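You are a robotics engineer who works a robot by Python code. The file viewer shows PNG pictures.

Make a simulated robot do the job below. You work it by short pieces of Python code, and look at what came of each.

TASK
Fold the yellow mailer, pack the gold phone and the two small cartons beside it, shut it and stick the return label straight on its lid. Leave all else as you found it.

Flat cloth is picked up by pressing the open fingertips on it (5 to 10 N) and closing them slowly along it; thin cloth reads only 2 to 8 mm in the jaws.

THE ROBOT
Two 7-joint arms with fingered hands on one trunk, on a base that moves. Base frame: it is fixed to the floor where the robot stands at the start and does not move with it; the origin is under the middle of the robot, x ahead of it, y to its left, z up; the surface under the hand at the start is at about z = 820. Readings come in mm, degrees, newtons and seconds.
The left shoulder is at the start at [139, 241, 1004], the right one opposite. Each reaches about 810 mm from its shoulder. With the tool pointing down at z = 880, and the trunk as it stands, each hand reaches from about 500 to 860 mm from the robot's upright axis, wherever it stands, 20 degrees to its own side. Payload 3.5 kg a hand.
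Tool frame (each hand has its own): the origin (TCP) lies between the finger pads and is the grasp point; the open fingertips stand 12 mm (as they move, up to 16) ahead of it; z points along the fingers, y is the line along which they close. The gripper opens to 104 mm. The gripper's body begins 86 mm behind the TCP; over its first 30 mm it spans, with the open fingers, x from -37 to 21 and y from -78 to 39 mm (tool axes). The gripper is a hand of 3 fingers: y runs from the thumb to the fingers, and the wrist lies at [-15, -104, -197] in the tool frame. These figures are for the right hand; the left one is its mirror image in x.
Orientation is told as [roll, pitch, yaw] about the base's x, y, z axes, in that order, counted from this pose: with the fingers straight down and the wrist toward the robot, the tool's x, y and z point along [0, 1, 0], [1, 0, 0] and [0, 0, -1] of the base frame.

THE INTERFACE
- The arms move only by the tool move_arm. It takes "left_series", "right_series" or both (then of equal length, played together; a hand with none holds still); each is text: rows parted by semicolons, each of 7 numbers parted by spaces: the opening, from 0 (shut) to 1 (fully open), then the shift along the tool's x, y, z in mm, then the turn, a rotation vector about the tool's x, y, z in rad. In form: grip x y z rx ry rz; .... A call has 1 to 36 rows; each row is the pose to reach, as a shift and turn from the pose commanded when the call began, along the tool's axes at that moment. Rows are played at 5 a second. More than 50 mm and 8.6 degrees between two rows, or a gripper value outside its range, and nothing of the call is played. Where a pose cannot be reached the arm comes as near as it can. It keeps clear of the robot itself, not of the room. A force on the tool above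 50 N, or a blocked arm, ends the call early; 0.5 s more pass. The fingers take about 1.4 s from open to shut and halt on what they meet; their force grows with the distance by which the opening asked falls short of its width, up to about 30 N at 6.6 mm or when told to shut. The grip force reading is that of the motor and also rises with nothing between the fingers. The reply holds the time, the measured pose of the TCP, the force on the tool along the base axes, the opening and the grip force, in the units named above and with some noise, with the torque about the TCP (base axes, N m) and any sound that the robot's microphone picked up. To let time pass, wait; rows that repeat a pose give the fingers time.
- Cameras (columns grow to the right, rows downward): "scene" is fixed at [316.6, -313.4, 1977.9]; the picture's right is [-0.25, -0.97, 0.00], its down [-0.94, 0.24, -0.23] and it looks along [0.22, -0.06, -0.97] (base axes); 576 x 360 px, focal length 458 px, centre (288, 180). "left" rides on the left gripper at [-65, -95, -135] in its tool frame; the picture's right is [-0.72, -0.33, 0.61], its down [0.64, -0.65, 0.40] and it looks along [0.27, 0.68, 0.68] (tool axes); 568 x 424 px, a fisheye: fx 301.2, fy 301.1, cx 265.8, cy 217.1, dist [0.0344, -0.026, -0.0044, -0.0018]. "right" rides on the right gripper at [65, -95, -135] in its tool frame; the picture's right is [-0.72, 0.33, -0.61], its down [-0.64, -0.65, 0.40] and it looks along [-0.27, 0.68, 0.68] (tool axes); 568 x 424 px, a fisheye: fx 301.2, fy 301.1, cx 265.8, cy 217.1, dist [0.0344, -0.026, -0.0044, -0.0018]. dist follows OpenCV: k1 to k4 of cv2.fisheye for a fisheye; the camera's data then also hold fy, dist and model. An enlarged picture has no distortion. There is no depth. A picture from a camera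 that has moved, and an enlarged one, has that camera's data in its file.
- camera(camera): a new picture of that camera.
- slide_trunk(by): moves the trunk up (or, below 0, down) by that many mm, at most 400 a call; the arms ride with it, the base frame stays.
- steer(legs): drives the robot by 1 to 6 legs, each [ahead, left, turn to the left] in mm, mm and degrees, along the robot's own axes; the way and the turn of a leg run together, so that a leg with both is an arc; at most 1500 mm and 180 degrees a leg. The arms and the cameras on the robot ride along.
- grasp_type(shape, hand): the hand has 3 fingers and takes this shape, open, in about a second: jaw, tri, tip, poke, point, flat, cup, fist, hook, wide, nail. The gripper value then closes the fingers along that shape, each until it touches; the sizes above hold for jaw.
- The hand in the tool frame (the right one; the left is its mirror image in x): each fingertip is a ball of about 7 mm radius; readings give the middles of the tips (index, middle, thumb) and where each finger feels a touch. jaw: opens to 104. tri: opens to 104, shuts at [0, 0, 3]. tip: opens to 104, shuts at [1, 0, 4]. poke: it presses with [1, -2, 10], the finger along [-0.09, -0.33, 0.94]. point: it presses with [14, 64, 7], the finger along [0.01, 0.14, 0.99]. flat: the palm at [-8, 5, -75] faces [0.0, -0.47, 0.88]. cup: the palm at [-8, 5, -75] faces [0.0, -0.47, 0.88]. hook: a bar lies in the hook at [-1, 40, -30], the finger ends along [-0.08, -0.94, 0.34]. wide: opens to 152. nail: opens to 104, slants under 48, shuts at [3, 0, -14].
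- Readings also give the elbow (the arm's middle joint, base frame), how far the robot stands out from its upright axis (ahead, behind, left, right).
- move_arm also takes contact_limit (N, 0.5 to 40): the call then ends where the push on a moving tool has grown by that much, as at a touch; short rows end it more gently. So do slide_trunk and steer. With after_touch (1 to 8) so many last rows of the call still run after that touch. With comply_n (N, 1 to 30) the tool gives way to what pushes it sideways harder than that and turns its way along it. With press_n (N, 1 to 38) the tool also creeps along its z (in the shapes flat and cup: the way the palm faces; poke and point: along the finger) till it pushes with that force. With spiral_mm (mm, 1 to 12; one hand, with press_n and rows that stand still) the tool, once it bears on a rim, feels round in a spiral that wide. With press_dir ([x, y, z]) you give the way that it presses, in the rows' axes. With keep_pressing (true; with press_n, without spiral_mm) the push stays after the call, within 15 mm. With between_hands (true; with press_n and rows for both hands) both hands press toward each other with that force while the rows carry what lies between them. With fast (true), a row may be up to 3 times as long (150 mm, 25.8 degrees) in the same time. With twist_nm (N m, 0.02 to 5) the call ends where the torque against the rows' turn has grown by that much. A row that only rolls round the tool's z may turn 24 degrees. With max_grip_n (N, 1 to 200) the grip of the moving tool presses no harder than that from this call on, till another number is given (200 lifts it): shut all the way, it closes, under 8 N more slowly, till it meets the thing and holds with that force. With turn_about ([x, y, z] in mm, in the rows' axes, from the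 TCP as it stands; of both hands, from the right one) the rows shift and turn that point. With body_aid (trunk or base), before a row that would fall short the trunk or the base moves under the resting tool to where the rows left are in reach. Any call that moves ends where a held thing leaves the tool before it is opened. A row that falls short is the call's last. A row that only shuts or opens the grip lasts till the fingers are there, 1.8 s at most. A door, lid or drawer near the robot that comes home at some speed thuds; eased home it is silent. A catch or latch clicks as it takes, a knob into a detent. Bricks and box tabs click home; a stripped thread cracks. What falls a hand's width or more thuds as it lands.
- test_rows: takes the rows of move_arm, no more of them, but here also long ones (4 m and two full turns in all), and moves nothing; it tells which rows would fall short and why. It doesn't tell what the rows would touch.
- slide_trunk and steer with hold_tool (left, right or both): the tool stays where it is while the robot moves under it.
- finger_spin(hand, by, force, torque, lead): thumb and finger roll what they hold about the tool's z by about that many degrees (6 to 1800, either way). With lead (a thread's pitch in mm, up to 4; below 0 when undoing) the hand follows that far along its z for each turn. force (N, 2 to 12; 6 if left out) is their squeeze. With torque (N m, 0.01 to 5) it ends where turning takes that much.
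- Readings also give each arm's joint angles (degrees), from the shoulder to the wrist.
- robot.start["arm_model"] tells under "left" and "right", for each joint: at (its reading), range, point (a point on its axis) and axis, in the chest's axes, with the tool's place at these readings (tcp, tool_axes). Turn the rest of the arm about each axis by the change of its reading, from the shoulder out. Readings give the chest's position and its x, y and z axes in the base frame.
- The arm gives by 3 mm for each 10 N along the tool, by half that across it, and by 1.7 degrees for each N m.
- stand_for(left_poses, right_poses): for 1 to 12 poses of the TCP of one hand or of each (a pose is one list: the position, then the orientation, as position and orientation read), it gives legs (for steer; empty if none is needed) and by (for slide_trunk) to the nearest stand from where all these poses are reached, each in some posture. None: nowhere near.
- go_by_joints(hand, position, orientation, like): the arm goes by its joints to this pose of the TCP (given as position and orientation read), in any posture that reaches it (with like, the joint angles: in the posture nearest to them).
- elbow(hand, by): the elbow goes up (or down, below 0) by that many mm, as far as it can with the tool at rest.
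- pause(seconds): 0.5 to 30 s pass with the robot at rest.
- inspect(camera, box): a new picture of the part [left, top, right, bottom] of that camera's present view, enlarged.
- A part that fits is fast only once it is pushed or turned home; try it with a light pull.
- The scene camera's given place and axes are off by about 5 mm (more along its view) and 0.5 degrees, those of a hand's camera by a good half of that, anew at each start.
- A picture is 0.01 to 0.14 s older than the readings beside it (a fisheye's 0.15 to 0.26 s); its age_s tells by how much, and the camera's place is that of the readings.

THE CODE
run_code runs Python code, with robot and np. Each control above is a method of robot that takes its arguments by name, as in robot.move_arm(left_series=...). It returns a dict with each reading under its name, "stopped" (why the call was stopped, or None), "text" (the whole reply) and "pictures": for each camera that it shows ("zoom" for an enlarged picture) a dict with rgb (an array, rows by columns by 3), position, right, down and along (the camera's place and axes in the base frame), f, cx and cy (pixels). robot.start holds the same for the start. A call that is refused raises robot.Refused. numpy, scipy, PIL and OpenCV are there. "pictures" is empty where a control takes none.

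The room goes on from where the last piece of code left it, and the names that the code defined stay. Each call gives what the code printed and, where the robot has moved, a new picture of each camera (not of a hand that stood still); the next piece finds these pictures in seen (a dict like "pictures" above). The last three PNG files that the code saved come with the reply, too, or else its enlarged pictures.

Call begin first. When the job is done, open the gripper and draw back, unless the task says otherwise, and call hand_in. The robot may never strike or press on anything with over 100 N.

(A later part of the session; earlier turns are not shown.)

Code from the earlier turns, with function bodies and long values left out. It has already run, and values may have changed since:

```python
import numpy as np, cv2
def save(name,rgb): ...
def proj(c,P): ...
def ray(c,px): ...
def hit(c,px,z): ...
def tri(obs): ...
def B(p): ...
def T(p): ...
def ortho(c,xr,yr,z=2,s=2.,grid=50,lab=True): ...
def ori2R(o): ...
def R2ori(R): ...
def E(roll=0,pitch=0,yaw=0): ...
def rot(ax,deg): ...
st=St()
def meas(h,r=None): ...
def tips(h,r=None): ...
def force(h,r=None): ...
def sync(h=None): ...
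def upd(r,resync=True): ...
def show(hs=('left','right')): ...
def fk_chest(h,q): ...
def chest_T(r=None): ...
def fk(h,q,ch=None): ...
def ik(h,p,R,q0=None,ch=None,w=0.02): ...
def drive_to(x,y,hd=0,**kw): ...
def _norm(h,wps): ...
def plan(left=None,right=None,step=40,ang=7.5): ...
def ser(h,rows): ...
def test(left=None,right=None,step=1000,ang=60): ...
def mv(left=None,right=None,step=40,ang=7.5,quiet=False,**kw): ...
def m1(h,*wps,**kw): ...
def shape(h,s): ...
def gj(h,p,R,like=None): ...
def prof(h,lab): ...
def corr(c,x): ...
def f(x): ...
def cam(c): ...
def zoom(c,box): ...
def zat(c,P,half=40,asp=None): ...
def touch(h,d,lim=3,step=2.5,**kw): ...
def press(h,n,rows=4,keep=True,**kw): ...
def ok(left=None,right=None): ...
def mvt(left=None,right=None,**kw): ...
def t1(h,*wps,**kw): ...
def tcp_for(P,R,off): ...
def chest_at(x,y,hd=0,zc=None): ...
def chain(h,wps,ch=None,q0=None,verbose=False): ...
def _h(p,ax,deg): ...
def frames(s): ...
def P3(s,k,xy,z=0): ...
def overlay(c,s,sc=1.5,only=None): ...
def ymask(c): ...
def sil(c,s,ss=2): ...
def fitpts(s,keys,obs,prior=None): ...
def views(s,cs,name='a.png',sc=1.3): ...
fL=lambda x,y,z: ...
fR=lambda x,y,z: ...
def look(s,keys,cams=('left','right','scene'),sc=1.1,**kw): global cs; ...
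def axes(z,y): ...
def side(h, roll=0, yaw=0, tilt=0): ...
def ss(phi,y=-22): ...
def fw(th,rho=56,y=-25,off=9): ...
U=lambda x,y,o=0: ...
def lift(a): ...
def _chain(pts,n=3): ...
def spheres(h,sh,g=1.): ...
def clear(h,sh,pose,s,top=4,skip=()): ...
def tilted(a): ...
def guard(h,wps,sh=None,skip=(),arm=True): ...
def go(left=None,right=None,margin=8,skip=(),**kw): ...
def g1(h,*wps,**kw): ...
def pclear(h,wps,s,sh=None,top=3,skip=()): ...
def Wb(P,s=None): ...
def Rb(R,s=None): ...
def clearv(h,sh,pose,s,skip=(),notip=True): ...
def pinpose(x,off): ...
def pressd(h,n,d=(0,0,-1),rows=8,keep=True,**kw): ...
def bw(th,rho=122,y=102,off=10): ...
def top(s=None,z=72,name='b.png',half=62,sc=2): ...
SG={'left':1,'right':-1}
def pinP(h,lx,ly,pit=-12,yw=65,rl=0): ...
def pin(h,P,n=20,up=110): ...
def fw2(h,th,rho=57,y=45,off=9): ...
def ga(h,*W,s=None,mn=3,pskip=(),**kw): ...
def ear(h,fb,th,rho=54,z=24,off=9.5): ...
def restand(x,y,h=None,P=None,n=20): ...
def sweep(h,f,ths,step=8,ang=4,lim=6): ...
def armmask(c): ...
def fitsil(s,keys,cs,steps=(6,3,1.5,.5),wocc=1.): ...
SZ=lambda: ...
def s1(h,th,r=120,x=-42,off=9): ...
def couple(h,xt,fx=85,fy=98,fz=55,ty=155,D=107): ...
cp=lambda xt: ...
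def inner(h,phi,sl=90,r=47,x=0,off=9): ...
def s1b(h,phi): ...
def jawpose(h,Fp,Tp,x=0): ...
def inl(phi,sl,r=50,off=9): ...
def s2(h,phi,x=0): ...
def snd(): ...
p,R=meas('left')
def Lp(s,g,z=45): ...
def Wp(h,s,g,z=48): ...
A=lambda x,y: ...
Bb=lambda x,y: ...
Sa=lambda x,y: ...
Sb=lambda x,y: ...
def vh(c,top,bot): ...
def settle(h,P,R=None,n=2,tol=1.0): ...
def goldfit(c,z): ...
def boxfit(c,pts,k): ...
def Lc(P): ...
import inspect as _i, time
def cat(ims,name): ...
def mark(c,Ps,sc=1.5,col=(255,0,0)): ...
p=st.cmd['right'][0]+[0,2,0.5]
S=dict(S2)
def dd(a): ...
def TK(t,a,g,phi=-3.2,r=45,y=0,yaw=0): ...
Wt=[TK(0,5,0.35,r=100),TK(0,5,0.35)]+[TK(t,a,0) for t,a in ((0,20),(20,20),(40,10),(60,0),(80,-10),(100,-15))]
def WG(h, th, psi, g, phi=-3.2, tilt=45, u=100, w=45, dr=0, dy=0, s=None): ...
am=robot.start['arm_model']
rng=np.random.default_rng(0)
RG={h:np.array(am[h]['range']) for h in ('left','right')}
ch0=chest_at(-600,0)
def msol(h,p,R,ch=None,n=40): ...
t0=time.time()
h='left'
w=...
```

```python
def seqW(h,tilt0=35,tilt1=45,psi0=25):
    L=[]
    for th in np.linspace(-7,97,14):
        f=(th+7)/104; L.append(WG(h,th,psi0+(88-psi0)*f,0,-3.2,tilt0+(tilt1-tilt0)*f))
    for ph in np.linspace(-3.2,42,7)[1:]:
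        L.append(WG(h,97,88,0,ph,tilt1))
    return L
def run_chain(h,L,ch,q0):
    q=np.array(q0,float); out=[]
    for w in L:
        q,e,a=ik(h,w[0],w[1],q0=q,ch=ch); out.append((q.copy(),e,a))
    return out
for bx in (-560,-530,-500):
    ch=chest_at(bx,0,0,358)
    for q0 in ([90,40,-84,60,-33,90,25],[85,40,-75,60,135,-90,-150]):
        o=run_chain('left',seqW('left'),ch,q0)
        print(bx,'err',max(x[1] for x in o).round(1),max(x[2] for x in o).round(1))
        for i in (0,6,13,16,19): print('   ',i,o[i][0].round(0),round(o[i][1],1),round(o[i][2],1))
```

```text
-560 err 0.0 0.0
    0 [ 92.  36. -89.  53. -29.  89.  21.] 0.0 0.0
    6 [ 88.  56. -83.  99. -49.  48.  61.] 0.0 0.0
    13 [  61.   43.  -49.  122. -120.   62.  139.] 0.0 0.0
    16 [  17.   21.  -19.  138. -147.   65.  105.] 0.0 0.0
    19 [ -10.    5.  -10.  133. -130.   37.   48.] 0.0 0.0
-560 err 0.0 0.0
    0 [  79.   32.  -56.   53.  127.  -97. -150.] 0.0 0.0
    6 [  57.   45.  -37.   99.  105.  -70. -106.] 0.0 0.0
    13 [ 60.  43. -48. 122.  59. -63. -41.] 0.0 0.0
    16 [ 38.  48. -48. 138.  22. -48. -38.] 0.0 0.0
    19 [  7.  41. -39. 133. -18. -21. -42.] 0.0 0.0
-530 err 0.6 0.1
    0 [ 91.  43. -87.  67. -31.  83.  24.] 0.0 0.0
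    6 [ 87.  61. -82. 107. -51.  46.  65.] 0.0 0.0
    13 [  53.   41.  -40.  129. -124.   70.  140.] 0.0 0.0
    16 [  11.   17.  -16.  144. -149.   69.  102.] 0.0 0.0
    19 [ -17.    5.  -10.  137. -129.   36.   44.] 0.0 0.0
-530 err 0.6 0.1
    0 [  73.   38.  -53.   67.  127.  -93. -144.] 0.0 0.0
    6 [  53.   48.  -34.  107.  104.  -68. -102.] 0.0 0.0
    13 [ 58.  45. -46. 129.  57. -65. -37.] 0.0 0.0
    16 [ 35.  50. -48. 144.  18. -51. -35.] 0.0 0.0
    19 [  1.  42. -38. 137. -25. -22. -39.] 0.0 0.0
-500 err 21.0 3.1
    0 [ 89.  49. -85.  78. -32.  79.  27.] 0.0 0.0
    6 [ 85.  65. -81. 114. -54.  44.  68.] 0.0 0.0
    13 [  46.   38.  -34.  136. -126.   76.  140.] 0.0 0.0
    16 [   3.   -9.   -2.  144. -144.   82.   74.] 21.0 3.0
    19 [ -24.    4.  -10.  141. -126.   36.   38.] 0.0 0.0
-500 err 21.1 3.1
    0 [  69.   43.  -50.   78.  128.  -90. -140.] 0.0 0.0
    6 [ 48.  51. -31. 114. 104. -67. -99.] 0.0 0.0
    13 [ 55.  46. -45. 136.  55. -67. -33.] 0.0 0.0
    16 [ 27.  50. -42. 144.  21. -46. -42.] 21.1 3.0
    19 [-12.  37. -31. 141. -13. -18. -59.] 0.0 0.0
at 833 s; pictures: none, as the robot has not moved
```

```python
drive_to(-565,0,hold_tool='both')
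shape('right','jaw')
w=Wp('left',S,0.35,z=150)
w=(w[0]+[-10,25,0],w[1],w[2])
q,e,a=ik('left',w[0],w[1],q0=np.array([70,25,-70,95,90,-60,-20.])); print(q.round(0),e,a)
gj('left',w[0],w[1],like=q); show()
print(ok(left=[Wp('left',S,0.35,z=130),Wp('left',S,0.35)]))
print(ok(right=[([-110,-150,300],E(0,0,30))]+Wt))
print(pclear('right',[([-110,-170,300],E(0,0,30),0.35),(Wt[0][0]+[-40,0,5],Wt[0][1]),Wt[0],Wt[1]],S,top=5))
```

```text
robot at [-565.   -2.    0.] -0.6 None
[ 79.  46. -65. 100. 102. -74. -41.] 0.0003667849587065893 0.00016823858617125338
left p [-84.8 139.8 150.1] ori [ -0.   -0.2 -89.8] F [-0.1 -0.3 -0.1] open 37.0 gf 0.1 jaw q [ 78  45 -63 100 101 -76 -40] elb [-266.  434.  284.]
left p [-84.8 139.8 150.1] ori [ -0.   -0.2 -89.8] F [-0.1 -0.3 -0.1] open 37.0 gf 0.1 jaw q [ 78  45 -63 100 101 -76 -40] elb [-266.  434.  284.]
right p [-111.8 -238.5  149.6] ori [-0.3  0.  70.1] F [-0.4  0.6 -0.9] open 97.6 gf 0.0 jaw q [ 83  68 -72 112 103 -62 -30] elb [-355. -510.  325.]
True
True
[('index/tk', (16.0, '33/33')), ('thumb/tk', (16.0, '31/33')), ('middle/tk', (17.0, '32/33')), ('thumb/lid', (42.0, '33/33')), ('middle/lid', (45.0, '33/33'))]
at 841 s; pictures: scene, right, left
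```

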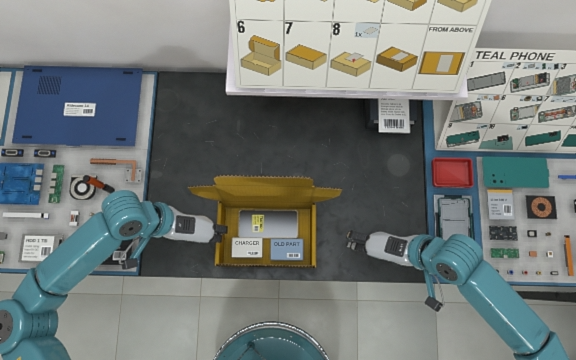

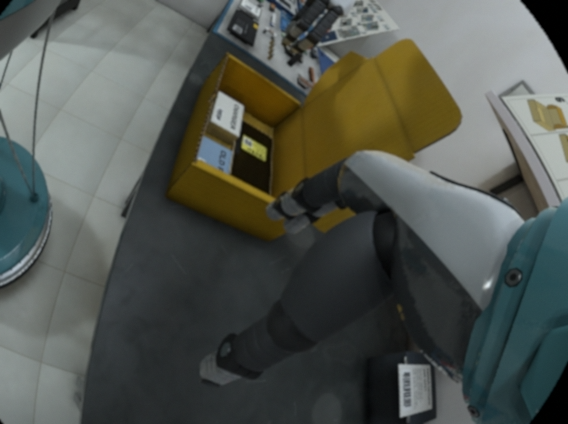

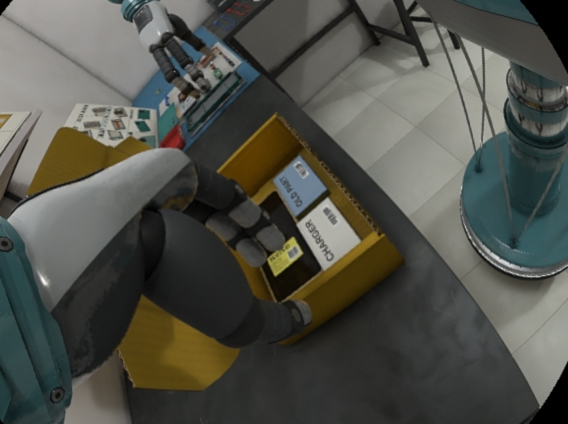

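```python
ga('left',Wp('left',S,0.35,z=110),quiet=True)
m1('left',Wp('left',S,0.35,z=52),step=8,contact_limit=3,quiet=True); print(st.last['stopped'])
print(settle('left',Wp('left',S,0.35,z=52)[0]+[0,-1.5,0]))
p,R,_=st.cmd['left']
m1('left',(p,R,0.0),None,None,None,None,None,max_grip_n=20)
ga('right',([-110,-170,300],E(0,0,30),0.35),(Wt[0][0]+[-40,0,5],Wt[0][1]),Wt[0],quiet=True)
m1('right',Wt[1],step=8,contact_limit=2); print(tips('right').round(1))
views(S,[cam('left'),cam('right'),SZ()],'a.png',1.1)
```

```text
None
[ 0.3  0.4 -1. ]
Traceback (most recent call last):
  File "code136", line 4, in <module>
    p,R,_=st.cmd['left']
    ^^^^^
ValueError: not enough values to unpack (expected 3, got 2)
at 849 s; pictures: scene, left
```

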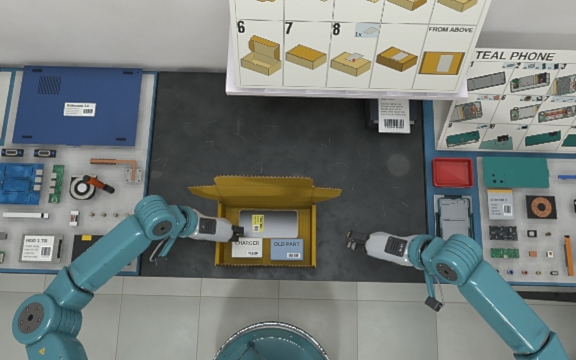

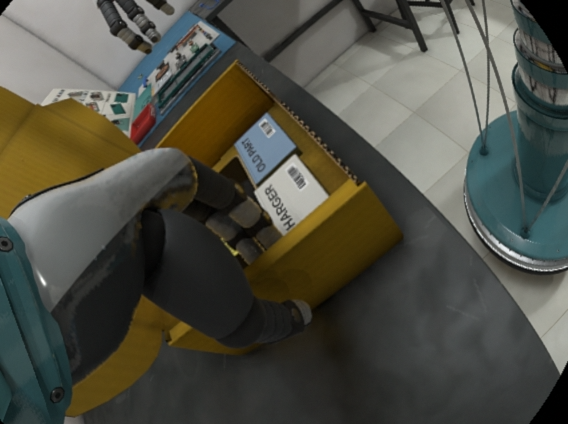

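```python
p,R=st.cmd['left']
m1('left',(p,R,0.0),None,None,None,None,None,max_grip_n=20)
ga('right',([-110,-170,300],E(0,0,30),0.35),(Wt[0][0]+[-40,0,5],Wt[0][1]),Wt[0],quiet=True)
m1('right',Wt[1],step=8,contact_limit=2); print(tips('right').round(1))
views(S,[cam('left'),cam('right'),SZ()],'a.png',1.1)
```

```text
left p [-74.2 115.7  51.1] ori [ -0.1   0.3 -89.7] F [-1.   0.   0.4] open 3.0 gf 20.3 jaw q [ 69  40 -66  93  93 -67 -46] elb [-267.  408.  237.]
  >> None ['left_touch: [[-7.0, 1.3, 3.3], [10.5, 0.6, 4.4], [-0.8, -8.4, 3.1]]']
right p [ 17.1   2.2 265.2] ori [ 0.2 -1.8  0. ] F [1.2 0.3 0. ] open 36.3 gf 0.1 jaw q [109  10 -83  84  62 -88  72] elb [-194. -269.  411.]
  >> None ['left_touch: [[-6.4, 1.6, 4.0], [11.4, 2.8, 3.1], [0.6, -7.7, 3.2]]']
[[ 42.2   8.3 262.4]
 [ 42.2  -9.1 262.7]
 [ -9.    2.  261.1]]
at 861 s; pictures: scene, right, left, a.png
```

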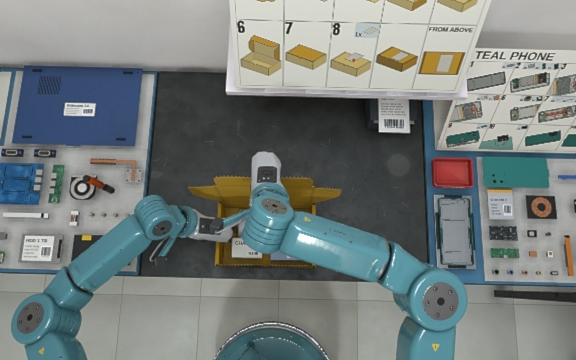

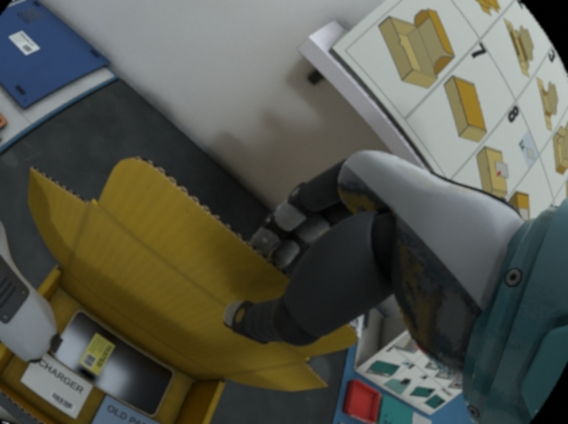

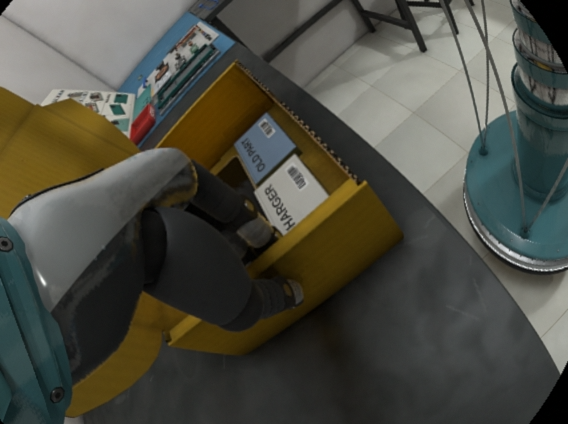

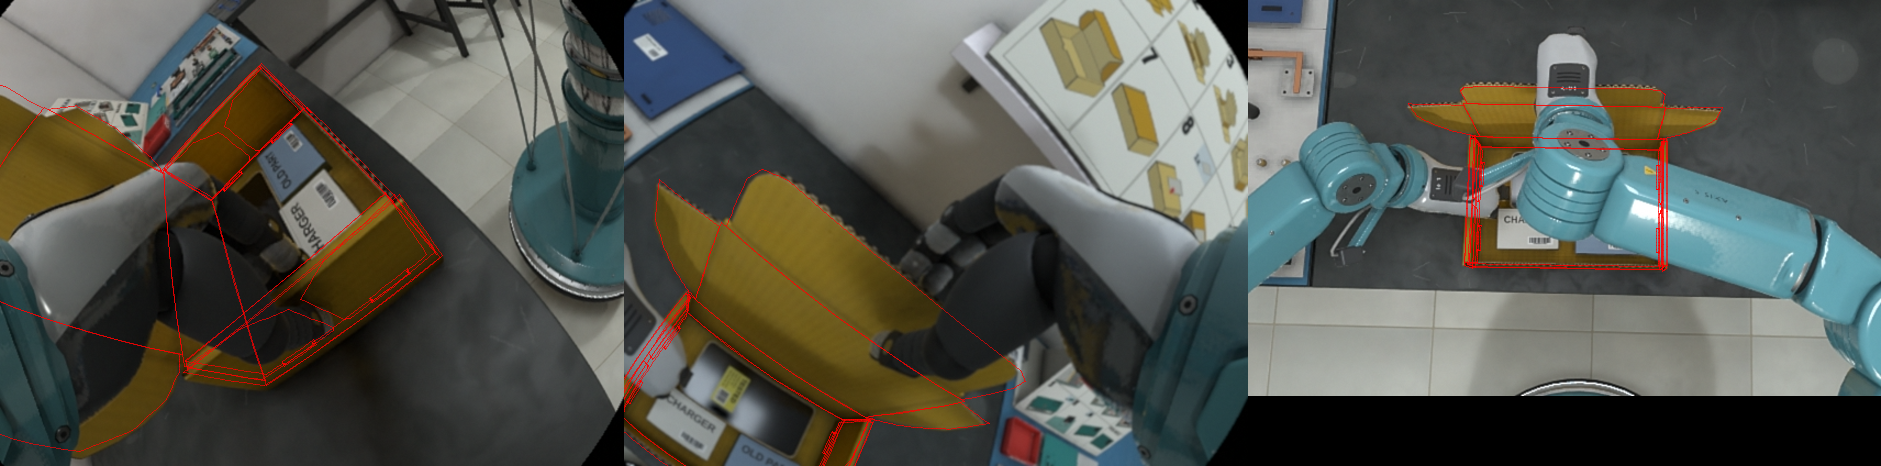

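```python
m1('right',TK(0,5,0.0),None,None,None,None,None,max_grip_n=25)
def rep(tag):
    print(tag,'R',force('right').round(1),np.round(st.last['right_ft_torque'],2),st.last['right_opening'],st.last.get('right_touch'),'| L',force('left').round(1))
for t,a in ((0,15),(8,22),(18,22),(30,18),(42,12)):
    m1('right',TK(t,a,0.0),None,step=6,ang=4,quiet=True); rep((t,a))
    if np.linalg.norm(force('right'))>14: break
s=dict(S,tk=t); views(s,[cam('left'),cam('right'),SZ()],'a.png',1.1)
```

```text
right p [ 15.9   2.3 266.4] ori [ 0.2 -1.8 -0.1] F [ 0.2 -0.1 -0.4] open 0.0 gf 24.9 jaw q [109  10 -83  84  62 -88  72] elb [-194. -272.  408.]
  >> None ['left_touch: [[-7.1, 1.0, 4.0], [11.4, 2.2, 2.4], [-0.1, -8.4, 2.8]]', 'right_touch: [[6.1, -0.5, 4.0], [-10.3, 0.0, 2.6], [1.5, -2.5, 2.5]]']
(0, 15) R [-0.7  0.6  0. ] [ 0.01  0.05 -0.03] 0.0 [[5.6, -0.8, 4.3], [-11.3, 0.0, 2.6], [1.7, -3.1, 3.1]] | L [-0.6  0.  -0.2]
(8, 22) R [-1.3  1.8  0.2] [ 0.09  0.23 -0.1 ] 0.0 [[6.2, -0.1, 2.7], [-11.1, 0.0, 2.2], [0.9, -4.1, 4.7]] | L [ 1.2 -1.5  0.2]
(18, 22) R [-1.5  0.4  0.1] [ 0.07  0.32 -0.08] 0.0 [[7.6, 4.4, -12.7], [-11.0, 0.3, 1.9], [0.2, -3.9, 3.7]] | L [ 1.  -1.4 -0.8]
(30, 18) R [-1.4  1.5  2.4] [ 0.13  0.27 -0.09] 0.0 [[6.8, 5.0, -13.5], [-11.3, 1.6, 1.5], [0.2, -3.5, 3.7]] | L [-0.1 -0.9 -1. ]
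(42, 12) R [-0.8  1.5  4.8] [ 0.13  0.13 -0.05] 0.0 [[5.9, 0.9, 2.8], [-10.6, 0.0, 1.8], [-0.6, -3.1, 2.7]] | L [-0.4 -1.7 -2.4]
at 868 s; pictures: scene, right, a.png
```

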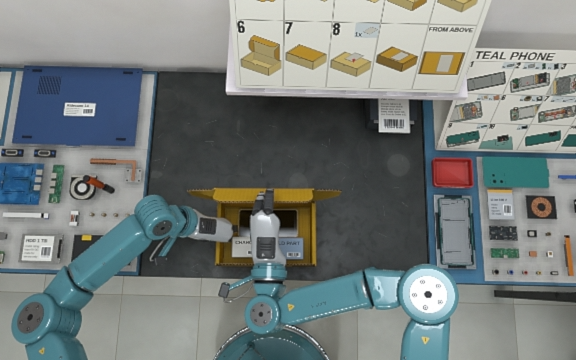

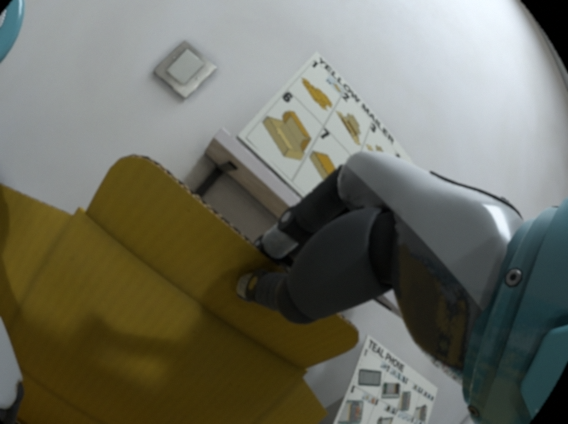

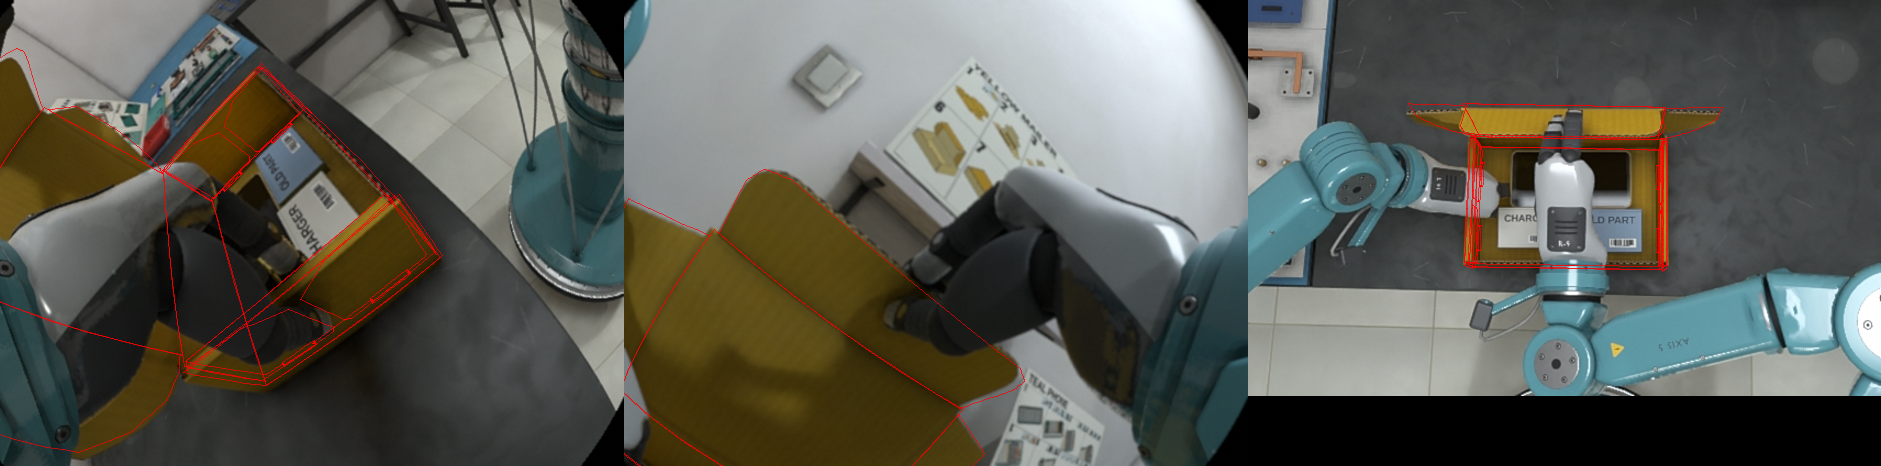

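```python
for t,a in ((55,5),(68,-2),(80,-8),(90,-10),(100,-12)):
    m1('right',TK(t,a,0.0),None,step=6,ang=4,quiet=True); rep((t,a))
    if np.linalg.norm(force('right'))>16 or not st.ok: break
s=dict(S,tk=t); s=look(s,['lid','tk'],sc=1.1); show()
```

```text
(55, 5) R [-1.4  1.1  6.4] [ 0.07  0.04 -0.04] 0.0 [[6.0, 0.2, 4.7], [-10.9, 1.8, 1.9], [-0.4, -2.4, 2.9]] | L [ 0.1 -1.5 -2.4]
(68, -2) R [-1.1  0.4  8.7] [ 0.06 -0.09 -0.03] 0.0 [[6.2, 1.2, 3.1], [-11.2, 1.2, 2.4], [0.0, -2.3, 1.8]] | L [ 0.2 -1.3 -1.7]
(80, -8) R [-1.7 -0.7  7.6] [ 0.07 -0.13 -0.02] 0.0 [[6.1, 1.0, 6.0], [-10.4, 1.4, 4.0], [0.3, -2.7, 2.2]] | L [ 0.1 -0.1 -1.5]
(90, -10) R [-1.1 -1.   6.9] [ 0.05 -0.13  0.01] 0.0 [[6.6, 0.7, 5.2], [-11.0, 0.6, 4.4], [-0.1, -1.7, 1.7]] | L [-1.  -0.6 -2.8]
(100, -12) R [-1.8  0.2  6.4] [ 0.02 -0.19 -0.01] 0.0 [[6.3, 1.2, 5.0], [-10.9, 0.7, 3.5], [0.1, -2.2, 2.0]] | L [ 0.2 -1.4 -1. ]
{'x': -70.1, 'y': 2.0, 'yaw': 0.2, 'F': 90.0, 'Bk': 90.0, 'FL': 90.0, 'FR': 90.0, 'BL': 90.0, 'BR': 90.0, 'SL': 90.0, 'SR': 90.0, 'IL': 180.0, 'IR': 180.0, 'lid': -3.2, 'WL': -5.9, 'WR': -8.0, 'tk': 98.5}
left p [-76.2 114.5  51.3] ori [ -0.1   0.2 -89.8] F [ 0.2 -1.4 -1. ] open 3.0 gf 20.1 jaw q [ 69  40 -68  93  94 -67 -46] elb [-264.  408.  244.]
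right p [-34.4   2.1 216.6] ori [  3.1 -85.4  -3.1] F [-1.8  0.2  6.4] open 0.0 gf 24.6 jaw q [  83    7 -120  102  -49 -116  106] elb [-204. -254.  263.]
  >> None ['left_touch: [[-5.6, 2.5, 3.4], [12.8, 2.7, 3.0], [1.1, -7.9, 1.9]]', 'right_touch: [[6.3, 1.2, 5.0], [-10.9, 0.7, 3.5], [0.1, -2.2, 2.0]]']
at 872 s; pictures: scene, right, a.png
```

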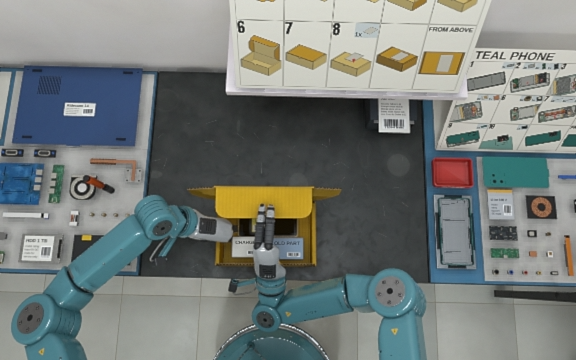

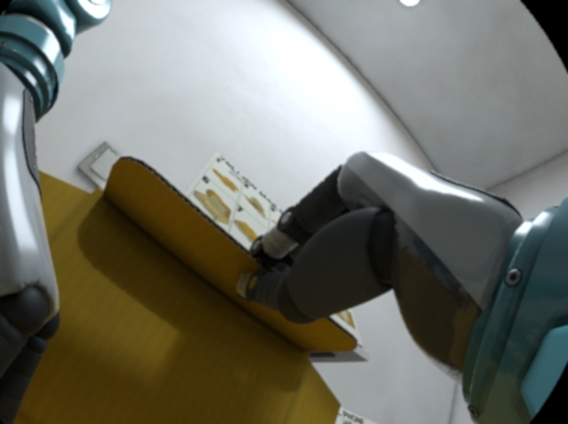

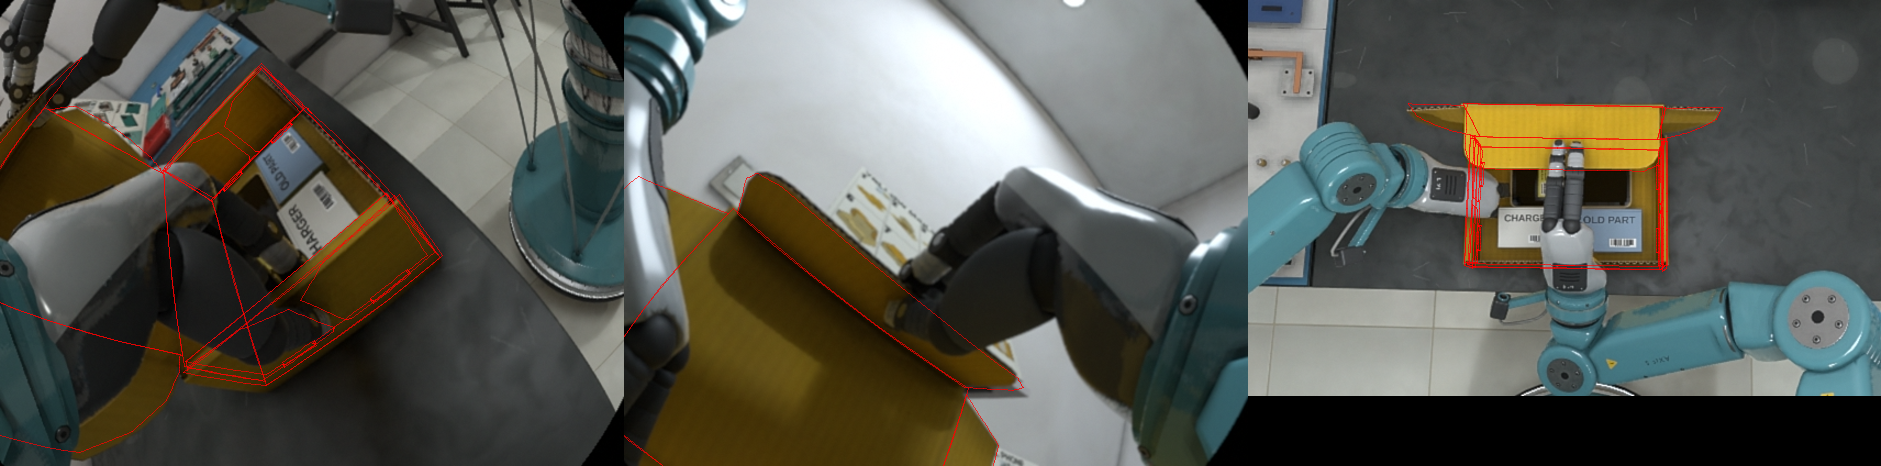

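```python
for t,a in ((85,-5),(70,0)):
    m1('right',TK(t,a,0.0),None,step=6,ang=4,quiet=True); rep((t,a))
m1('right',TK(68,0,0.45),None,None,None,quiet=True)
m1('right',TK(68,0,0.45,r=105),step=10,quiet=True)
g1('right',([-130,-120,290],E(0,-40,30),1.0),([-120,-230,260],E(0,-10,70),1.0),quiet=True)
p,R=st.cmd['left']
m1('left',(p,R,0.35),None,None,quiet=True)
m1('left',p+[0,0,60],step=10,quiet=True)
g1('left',([-120,230,260],E(0,-10,-70),1.0),quiet=True)
S['tk']=65.
S=look(S,['lid','tk','WL','WR'],sc=1.1); show()
```

```text
(85, -5) R [-0.7 -0.3  2. ] [ 0.05 -0.08 -0.01] 0.0 [[5.7, -0.1, 4.7], [-10.7, 1.0, 4.2], [-0.5, -3.2, 1.9]] | L [-0.4 -0.2 -2.3]
(70, 0) R [ 0.1 -0.3  1.2] [ 0.05 -0.05 -0.03] 0.0 [[5.8, 0.6, 3.8], [-10.0, -0.8, 2.8], [-0.1, -2.8, 2.2]] | L [ 0.  -0.5 -1.7]
right hand would fall short: row 1, 2 (row 1: joint 4 at its end (1 is at the shoulder); short by 86.0 mm and 25.0 degrees; another posture of the arm reaches the last pose; with body_aid the robot looks for a place from which the rows are in reach)
Traceback (most recent call last):
  File "code140", line 5, in <module>
    g1('right',([-130,-120,290],E(0,-40,30),1.0),([-120,-230,260],E(0,-10,70),1.0),quiet=True)
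    ~~^^^^^^^^^^^^^^^^^^^^^^^^^^^^^^^^^^^^^^^^^^^^^^^^^^^^^^^^^^^^^^^^^^^^^^^^^^^^^^^^^^^^^^^^
  File "code18", line 10, in mvt
    if not ok(left,right): raise Exception('not in reach')
                           ^^^^^^^^^^^^^^^^^^^^^^^^^^^^^^^
Exception: not in reach
at 877 s; pictures: scene, right
```

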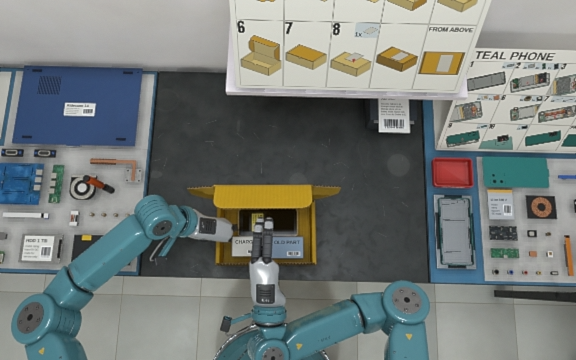

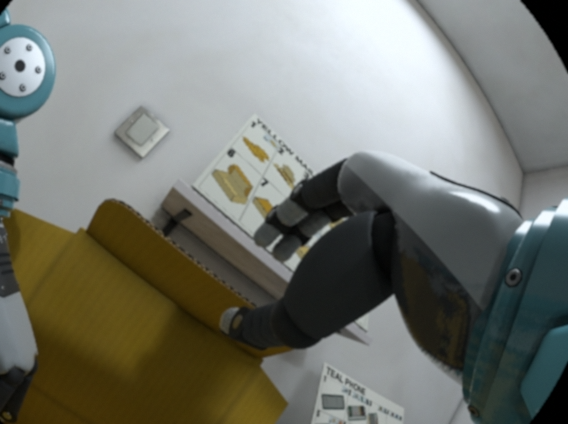

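```python
show(('right',))
for W in ([([-105,-10,240],E(0,-20,0),0.45),([-100,-130,200],E(0,0,30),0.45),([-80,-250,200],E(0,0,80),1.0)],):
    print(ok(right=W),pclear('right',W,S|{'tk':65.}))
```

```text
right p [-85.1   0.7 264.2] ori [  0.3 -64.9  -0.2] F [ 0.8 -0.3 -0.4] open 46.1 gf 0.0 jaw q [  69   12  -90  127  -44 -108   73] elb [-232. -277.  205.]
  >> None ['left_touch: [[-6.5, 2.0, 3.9], [13.9, 1.3, 3.0], [2.1, -8.3, 1.7]]']
right hand would fall short: row 2, 3 (row 2: the arm would meet the robot's body; short by 123.0 mm and 36.0 degrees; another posture of the arm reaches the last pose; with body_aid the robot looks for a place from which the rows are in reach)
False [('middle/tk', (5.0, '12/24')), ('index/tk', (20.0, '5/24')), ('palm/tk', (48.0, '15/24'))]
at 877 s; pictures: scene
```

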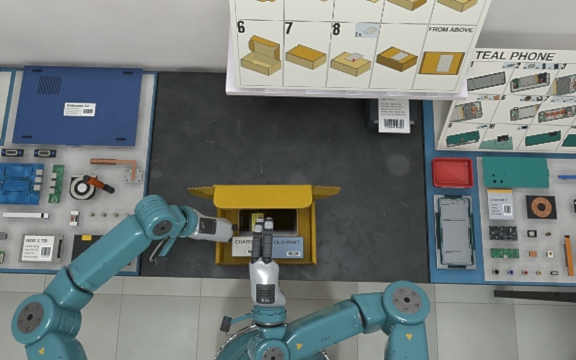

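```python
for W in ([([-60,0,310],E(0,-30,0),0.45),([-30,0,320],E(0,0,0),0.45),([-60,-150,310],E(0,0,45),0.45),([-80,-250,220],E(0,0,80),1.0)],
          [([-100,0,270],E(0,-30,0),0.45),([-105,0,270],E(0,0,0),0.45),([-105,-60,270],E(0,0,45),0.45),([-100,-150,260],E(0,0,80),0.45),([-80,-250,220],E(0,0,80),1.0)]):
    print(ok(right=W),pclear('right',W,S|{'tk':65.}))
```

```text
right hand would fall short: row 2, 3, 4 (row 2: joint 2, 6 at its end (1 is at the shoulder); short by 22.0 mm and 21.0 degrees; another posture of the arm reaches the last pose; with body_aid the robot looks for a place from which the rows are in reach)
False [('thumb/tk', (39.0, '2/30')), ('middle/tk', (41.0, '1/30')), ('index/tk', (41.0, '1/30'))]
right hand would fall short: row 2, 3, 4, 5 (row 2: the arm would meet the robot's body; short by 4.0 mm and 26.0 degrees; another posture of the arm reaches the last pose; with body_aid the robot looks for a place from which the rows are in reach)
False [('middle/tk', (24.0, '10/30')), ('index/tk', (26.0, '9/30')), ('thumb/tk', (49.0, '1/30'))]
at 877 s; pictures: scene
```

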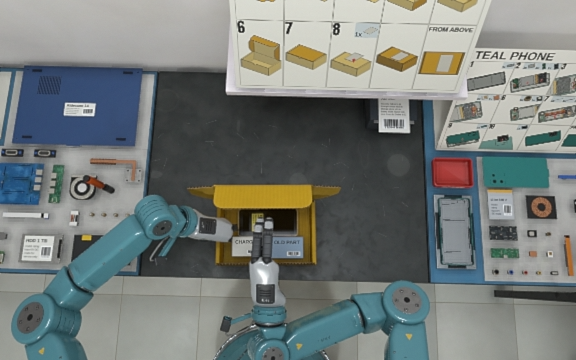

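```python
r=robot.elbow(hand='right',by=170); st.last=r; show(('right',))
for W in ([([-60,0,310],E(0,-30,0),0.45),([-30,0,320],E(0,0,0),0.45),([-60,-150,310],E(0,0,45),0.45),([-80,-250,220],E(0,0,80),1.0)],
          [([-100,0,270],E(0,-30,0),0.45),([-105,0,270],E(0,0,0),0.45),([-105,-60,270],E(0,0,45),0.45),([-100,-150,260],E(0,0,80),0.45),([-80,-250,220],E(0,0,80),1.0)],
          [([-100,0,270],E(0,-30,30),0.45),([-105,-60,270],E(0,0,60),0.45),([-100,-150,260],E(0,0,80),0.45),([-80,-250,220],E(0,0,80),1.0)]):
    print(ok(right=W),pclear('right',W,S|{'tk':65.}))
```

```text
right p [-84.9   0.6 264.2] ori [  0.4 -65.   -0.3] F [ 0.7 -0.3  0.4] open 46.1 gf 0.1 jaw q [  79   11  -98  127  -36 -115   82] elb [-205. -278.  250.]
  >> None ['left_touch: [[-6.5, 2.2, 4.0], [13.7, 0.3, 2.6], [2.8, -8.2, 2.5]]']
right hand would fall short: row 2, 3, 4 (row 2: joint 2, 6 at its end (1 is at the shoulder); short by 22.0 mm and 21.0 degrees; another posture of the arm reaches the last pose; with body_aid the robot looks for a place from which the rows are in reach)
False [('thumb/tk', (39.0, '2/30')), ('middle/tk', (41.0, '1/30')), ('index/tk', (41.0, '1/30'))]
right hand would fall short: row 2, 3, 4, 5 (row 2: the arm would meet the robot's body; short by 4.0 mm and 26.0 degrees; another posture of the arm reaches the last pose; with body_aid the robot looks for a place from which the rows are in reach)
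False [('middle/tk', (24.0, '10/30')), ('index/tk', (26.0, '9/30')), ('thumb/tk', (49.0, '1/30'))]
True [('middle/tk', (29.0, '9/27')), ('index/tk', (37.0, '2/27')), ('thumb/tk', (48.0, '1/27'))]
at 878 s; pictures: scene
```

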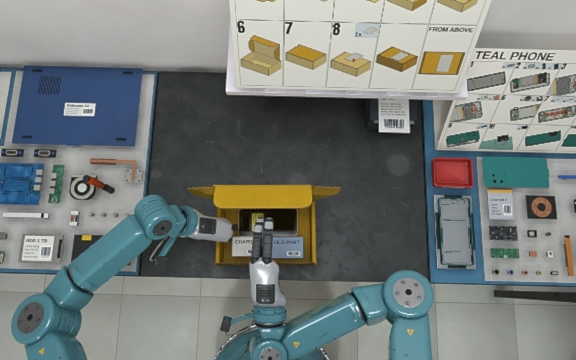

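```python
g1('right',*W,quiet=True)
p,R=st.cmd['left']
m1('left',(p,R,0.35),None,None,quiet=True)
m1('left',p+[0,0,60],step=10,quiet=True)
g1('left',([-80,250,220],E(0,0,-80),1.0),quiet=True)
S['tk']=65.
S=look(S,['lid','tk','WL','WR'],sc=1.1); show()
```

```text
{'x': -70.1, 'y': 2.0, 'yaw': 0.2, 'F': 90.0, 'Bk': 90.0, 'FL': 90.0, 'FR': 90.0, 'BL': 90.0, 'BR': 90.0, 'SL': 90.0, 'SR': 90.0, 'IL': 180.0, 'IR': 180.0, 'lid': -4.0, 'WL': -4.4, 'WR': -14.0, 'tk': 56.0}
left p [-80.9 250.7 220.3] ori [  0.   -0.1 -80.2] F [ 0.3  0.1 -0.3] open 94.5 gf 0.0 jaw q [ 82  59 -55  98 109 -84 -42] elb [-313.  483.  321.]
right p [ -79.  -248.9  219.9] ori [-0.1  0.  79.8] F [0.2 0.3 0.1] open 96.8 gf 0.0 jaw q [ 78  55 -48  97 105 -87 -39] elb [-307. -479.  304.]
at 888 s; pictures: scene, right, left, a.png
```

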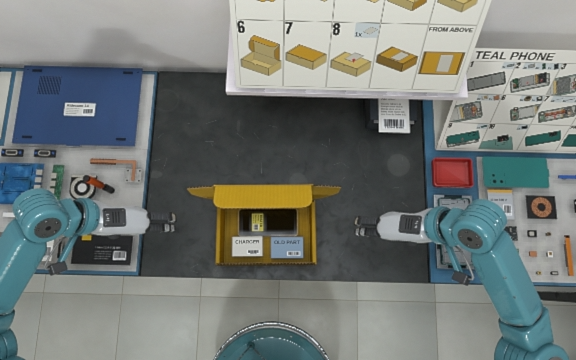

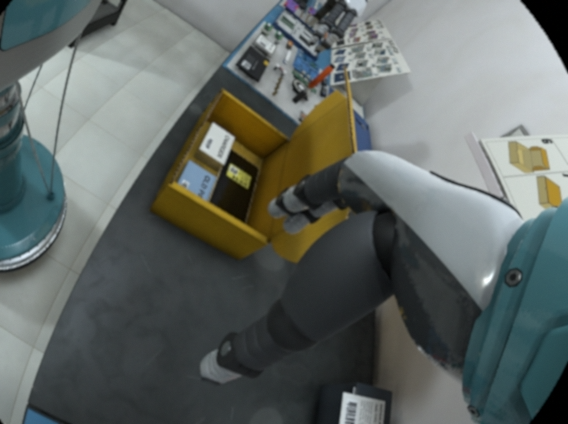

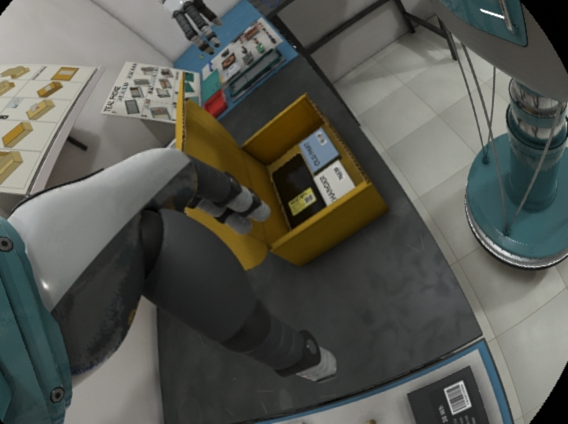

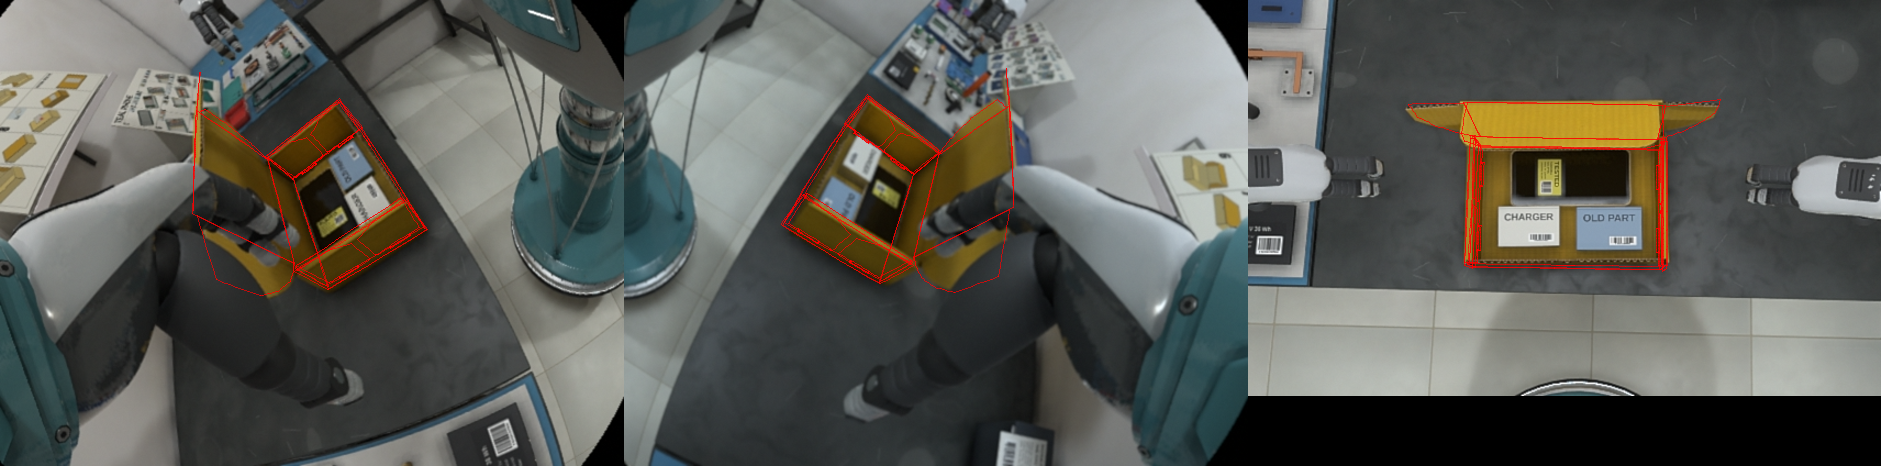

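```python
z=zat('scene',Wb([0,0,60]),55)
zl=zat('left',Wb([74,108,80]),35); zr=zat('right',Wb([74,-108,80]),35)
print(zl['rgb'].shape)
cat([mark(z,[],1.7),mark(zl,[],1.0),mark(zr,[],1.0)],'a.png')
```

```text
(568, 568, 3)
at 890 s; pictures: none, as the robot has not moved
```

```python
cat([mark(z,[],2.5)],'a.png'); cat([mark(zl,[],1.3),mark(zr,[],1.3)],'b.png')
```

```text
at 890 s; pictures: a.png, b.png
```

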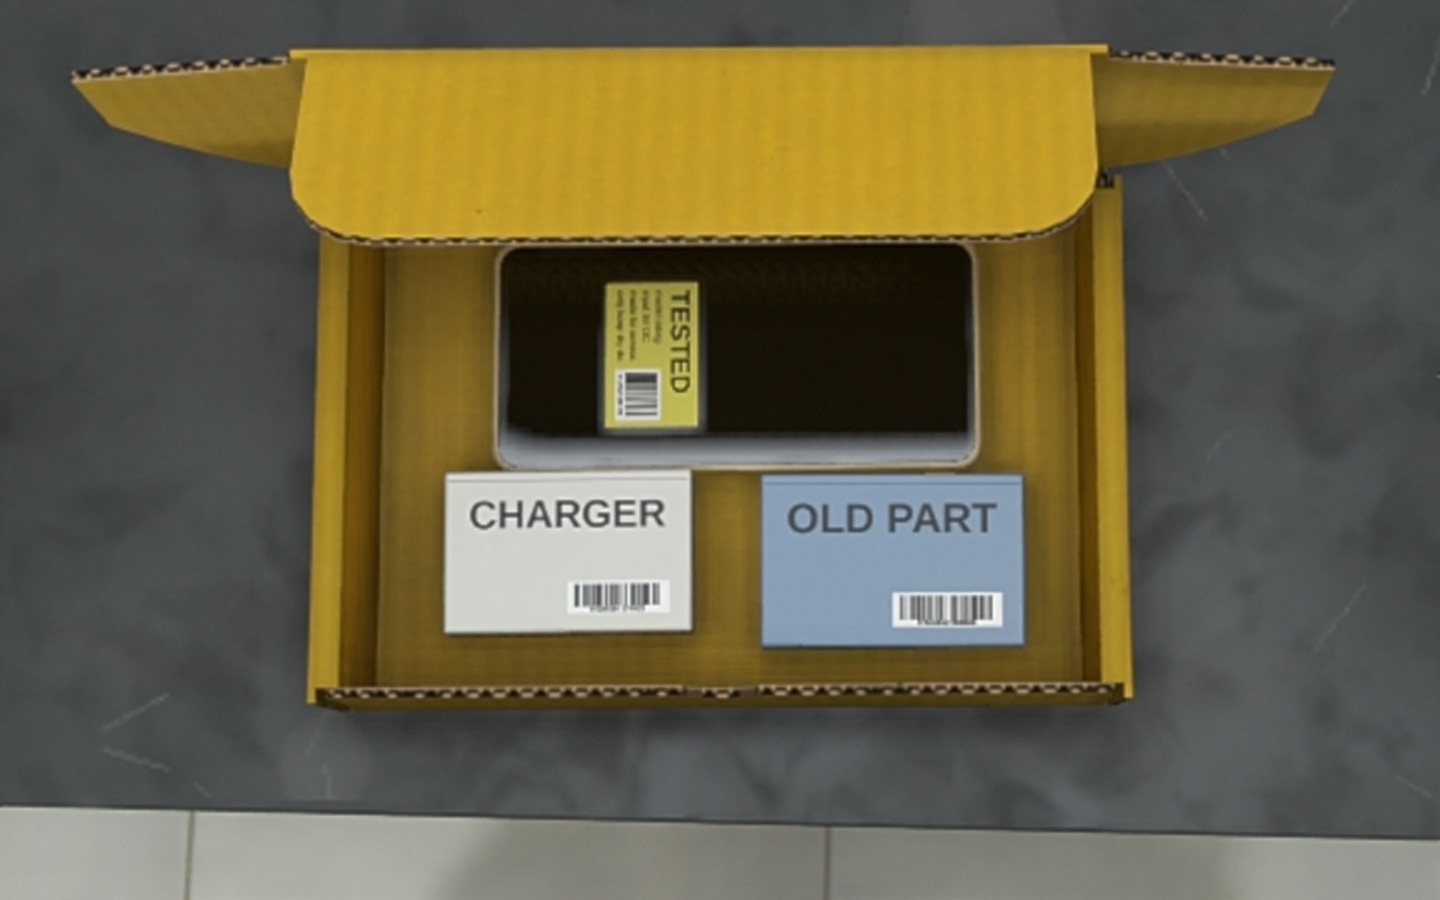

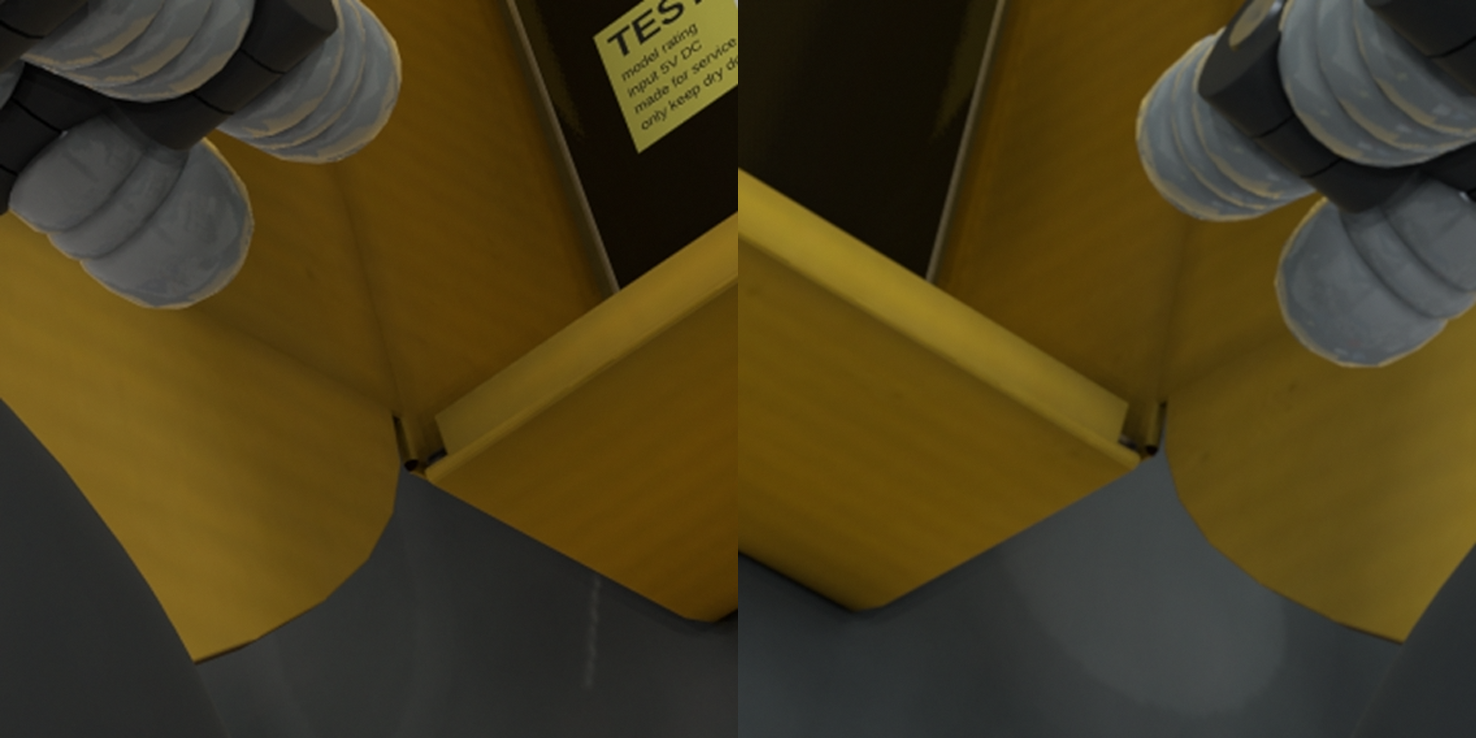

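```python
def px(p,sc=2.5): return ((p[0]+0.5)/sc-0.5,(p[1]+0.5)/sc-0.5)
for nm,p,zz in (('FL',(307,701),76),('FR',(1134,697),76),('BR',(1122,176),76),('lidL',(290,52),218),('lidR',(1108,47),218),('WL',(72,77),190),('WR',(1335,66),190),('WL0',(289,61),213),('WR0',(1108,53),213),('tk',(345,241),252),('tk',(1030,237),252)):
    P=T(hit(z,px(p),820+zz)); print(nm,P.round(1),Lc(P).round(1))
```

```text
FL [-144.   117.7   76. ] [-73.5 116.   76. ]
FR [-138.5 -117.2   76. ] [ -68.8 -119.    76. ]
BR [  12.3 -113.2   76. ] [  82.  -115.5   76. ]
lidL [ 13.2 110.6 218. ] [ 83.7 108.3 218. ]
lidR [ 18.9 -99.5 218. ] [  88.6 -101.8  218. ]
WL [ 11.4 172.  190. ] [ 82.1 169.7 190. ]
WR [  21.3 -161.6  190. ] [  90.8 -163.9  190. ]
WL0 [ 11.9 111.5 213. ] [ 82.4 109.2 213. ]
WR0 [ 18.4 -99.9 213. ] [  88.1 -102.2  213. ]
tk [-41.4  89.2 252. ] [ 29.   87.1 252. ]
tk [-37.  -78.4 252. ] [ 32.8 -80.5 252. ]
at 890 s; pictures: none, as the robot has not moved
```

```python
S.update(x=-66.0,y=2.7,yaw=1.45,lid=-3.0,WL=-1.,WR=-2.,tk=58.)
for k,p in (('WL',(263,167.5)),('WR',(263,-167.5)),('lid',(290,105)),('lid',(290,-105)),('tk',(357,82))): print(k,P3(S,k,p).round(1))
PH=-3.0
def appr(h,tilt=35,psi=25):
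    w=WG(h,-1,psi,0.4,PH,tilt)
    sg=SG[h]
    w1=(w[0]+np.array([0,sg*45,25.]),w[1],0.4)
    w0=([-20,sg*240,225],E(0,0,-sg*115),0.4)
    return [w0,w1,w]
for h in ('left','right'):
    W=appr(h); print(h,pclear(h,W,S,top=6)); print(guard(h,W))
    L=[WG(h,th,25+(88-25)*(th+1)/98,0.4,PH,35+10*(th+1)/98) for th in (20,45,70,97)]+[WG(h,97,88,0.4,ph,45) for ph in (20,42)]
    print(ok(**{h:W+L}))
```

```text
WL [ 11.4 172.2 189.8]
WR [  21.  -162.6  189.7]
lid [ 13.4 109.7 216.8]
lid [  18.7 -100.2  216.8]
tk [-40.9  85.4 255.2]
left [('middle/WL', (13.0, '17/18')), ('thumb/WL', (13.0, '18/18')), ('index/WL', (17.0, '17/18')), ('middle/lid', (26.0, '18/18')), ('index/lid', (36.0, '18/18')), ('middle/tk', (43.0, '18/18'))]
[((49, 'cam', 9), 'screwdriver'), ((145, 'cam', 10), 'ltray')]
True
right [('thumb/WR', (12.0, '18/18')), ('middle/WR', (14.0, '18/18')), ('index/WR', (18.0, '18/18')), ('middle/lid', (26.0, '18/18')), ('index/lid', (36.0, '18/18')), ('wrist/shelf', (39.0, '14/18'))]
[((36, 'forearm', 8), 'shelf'), ((138, 'forearm', 8), 'board3')]
True
at 894 s; pictures: scene
```

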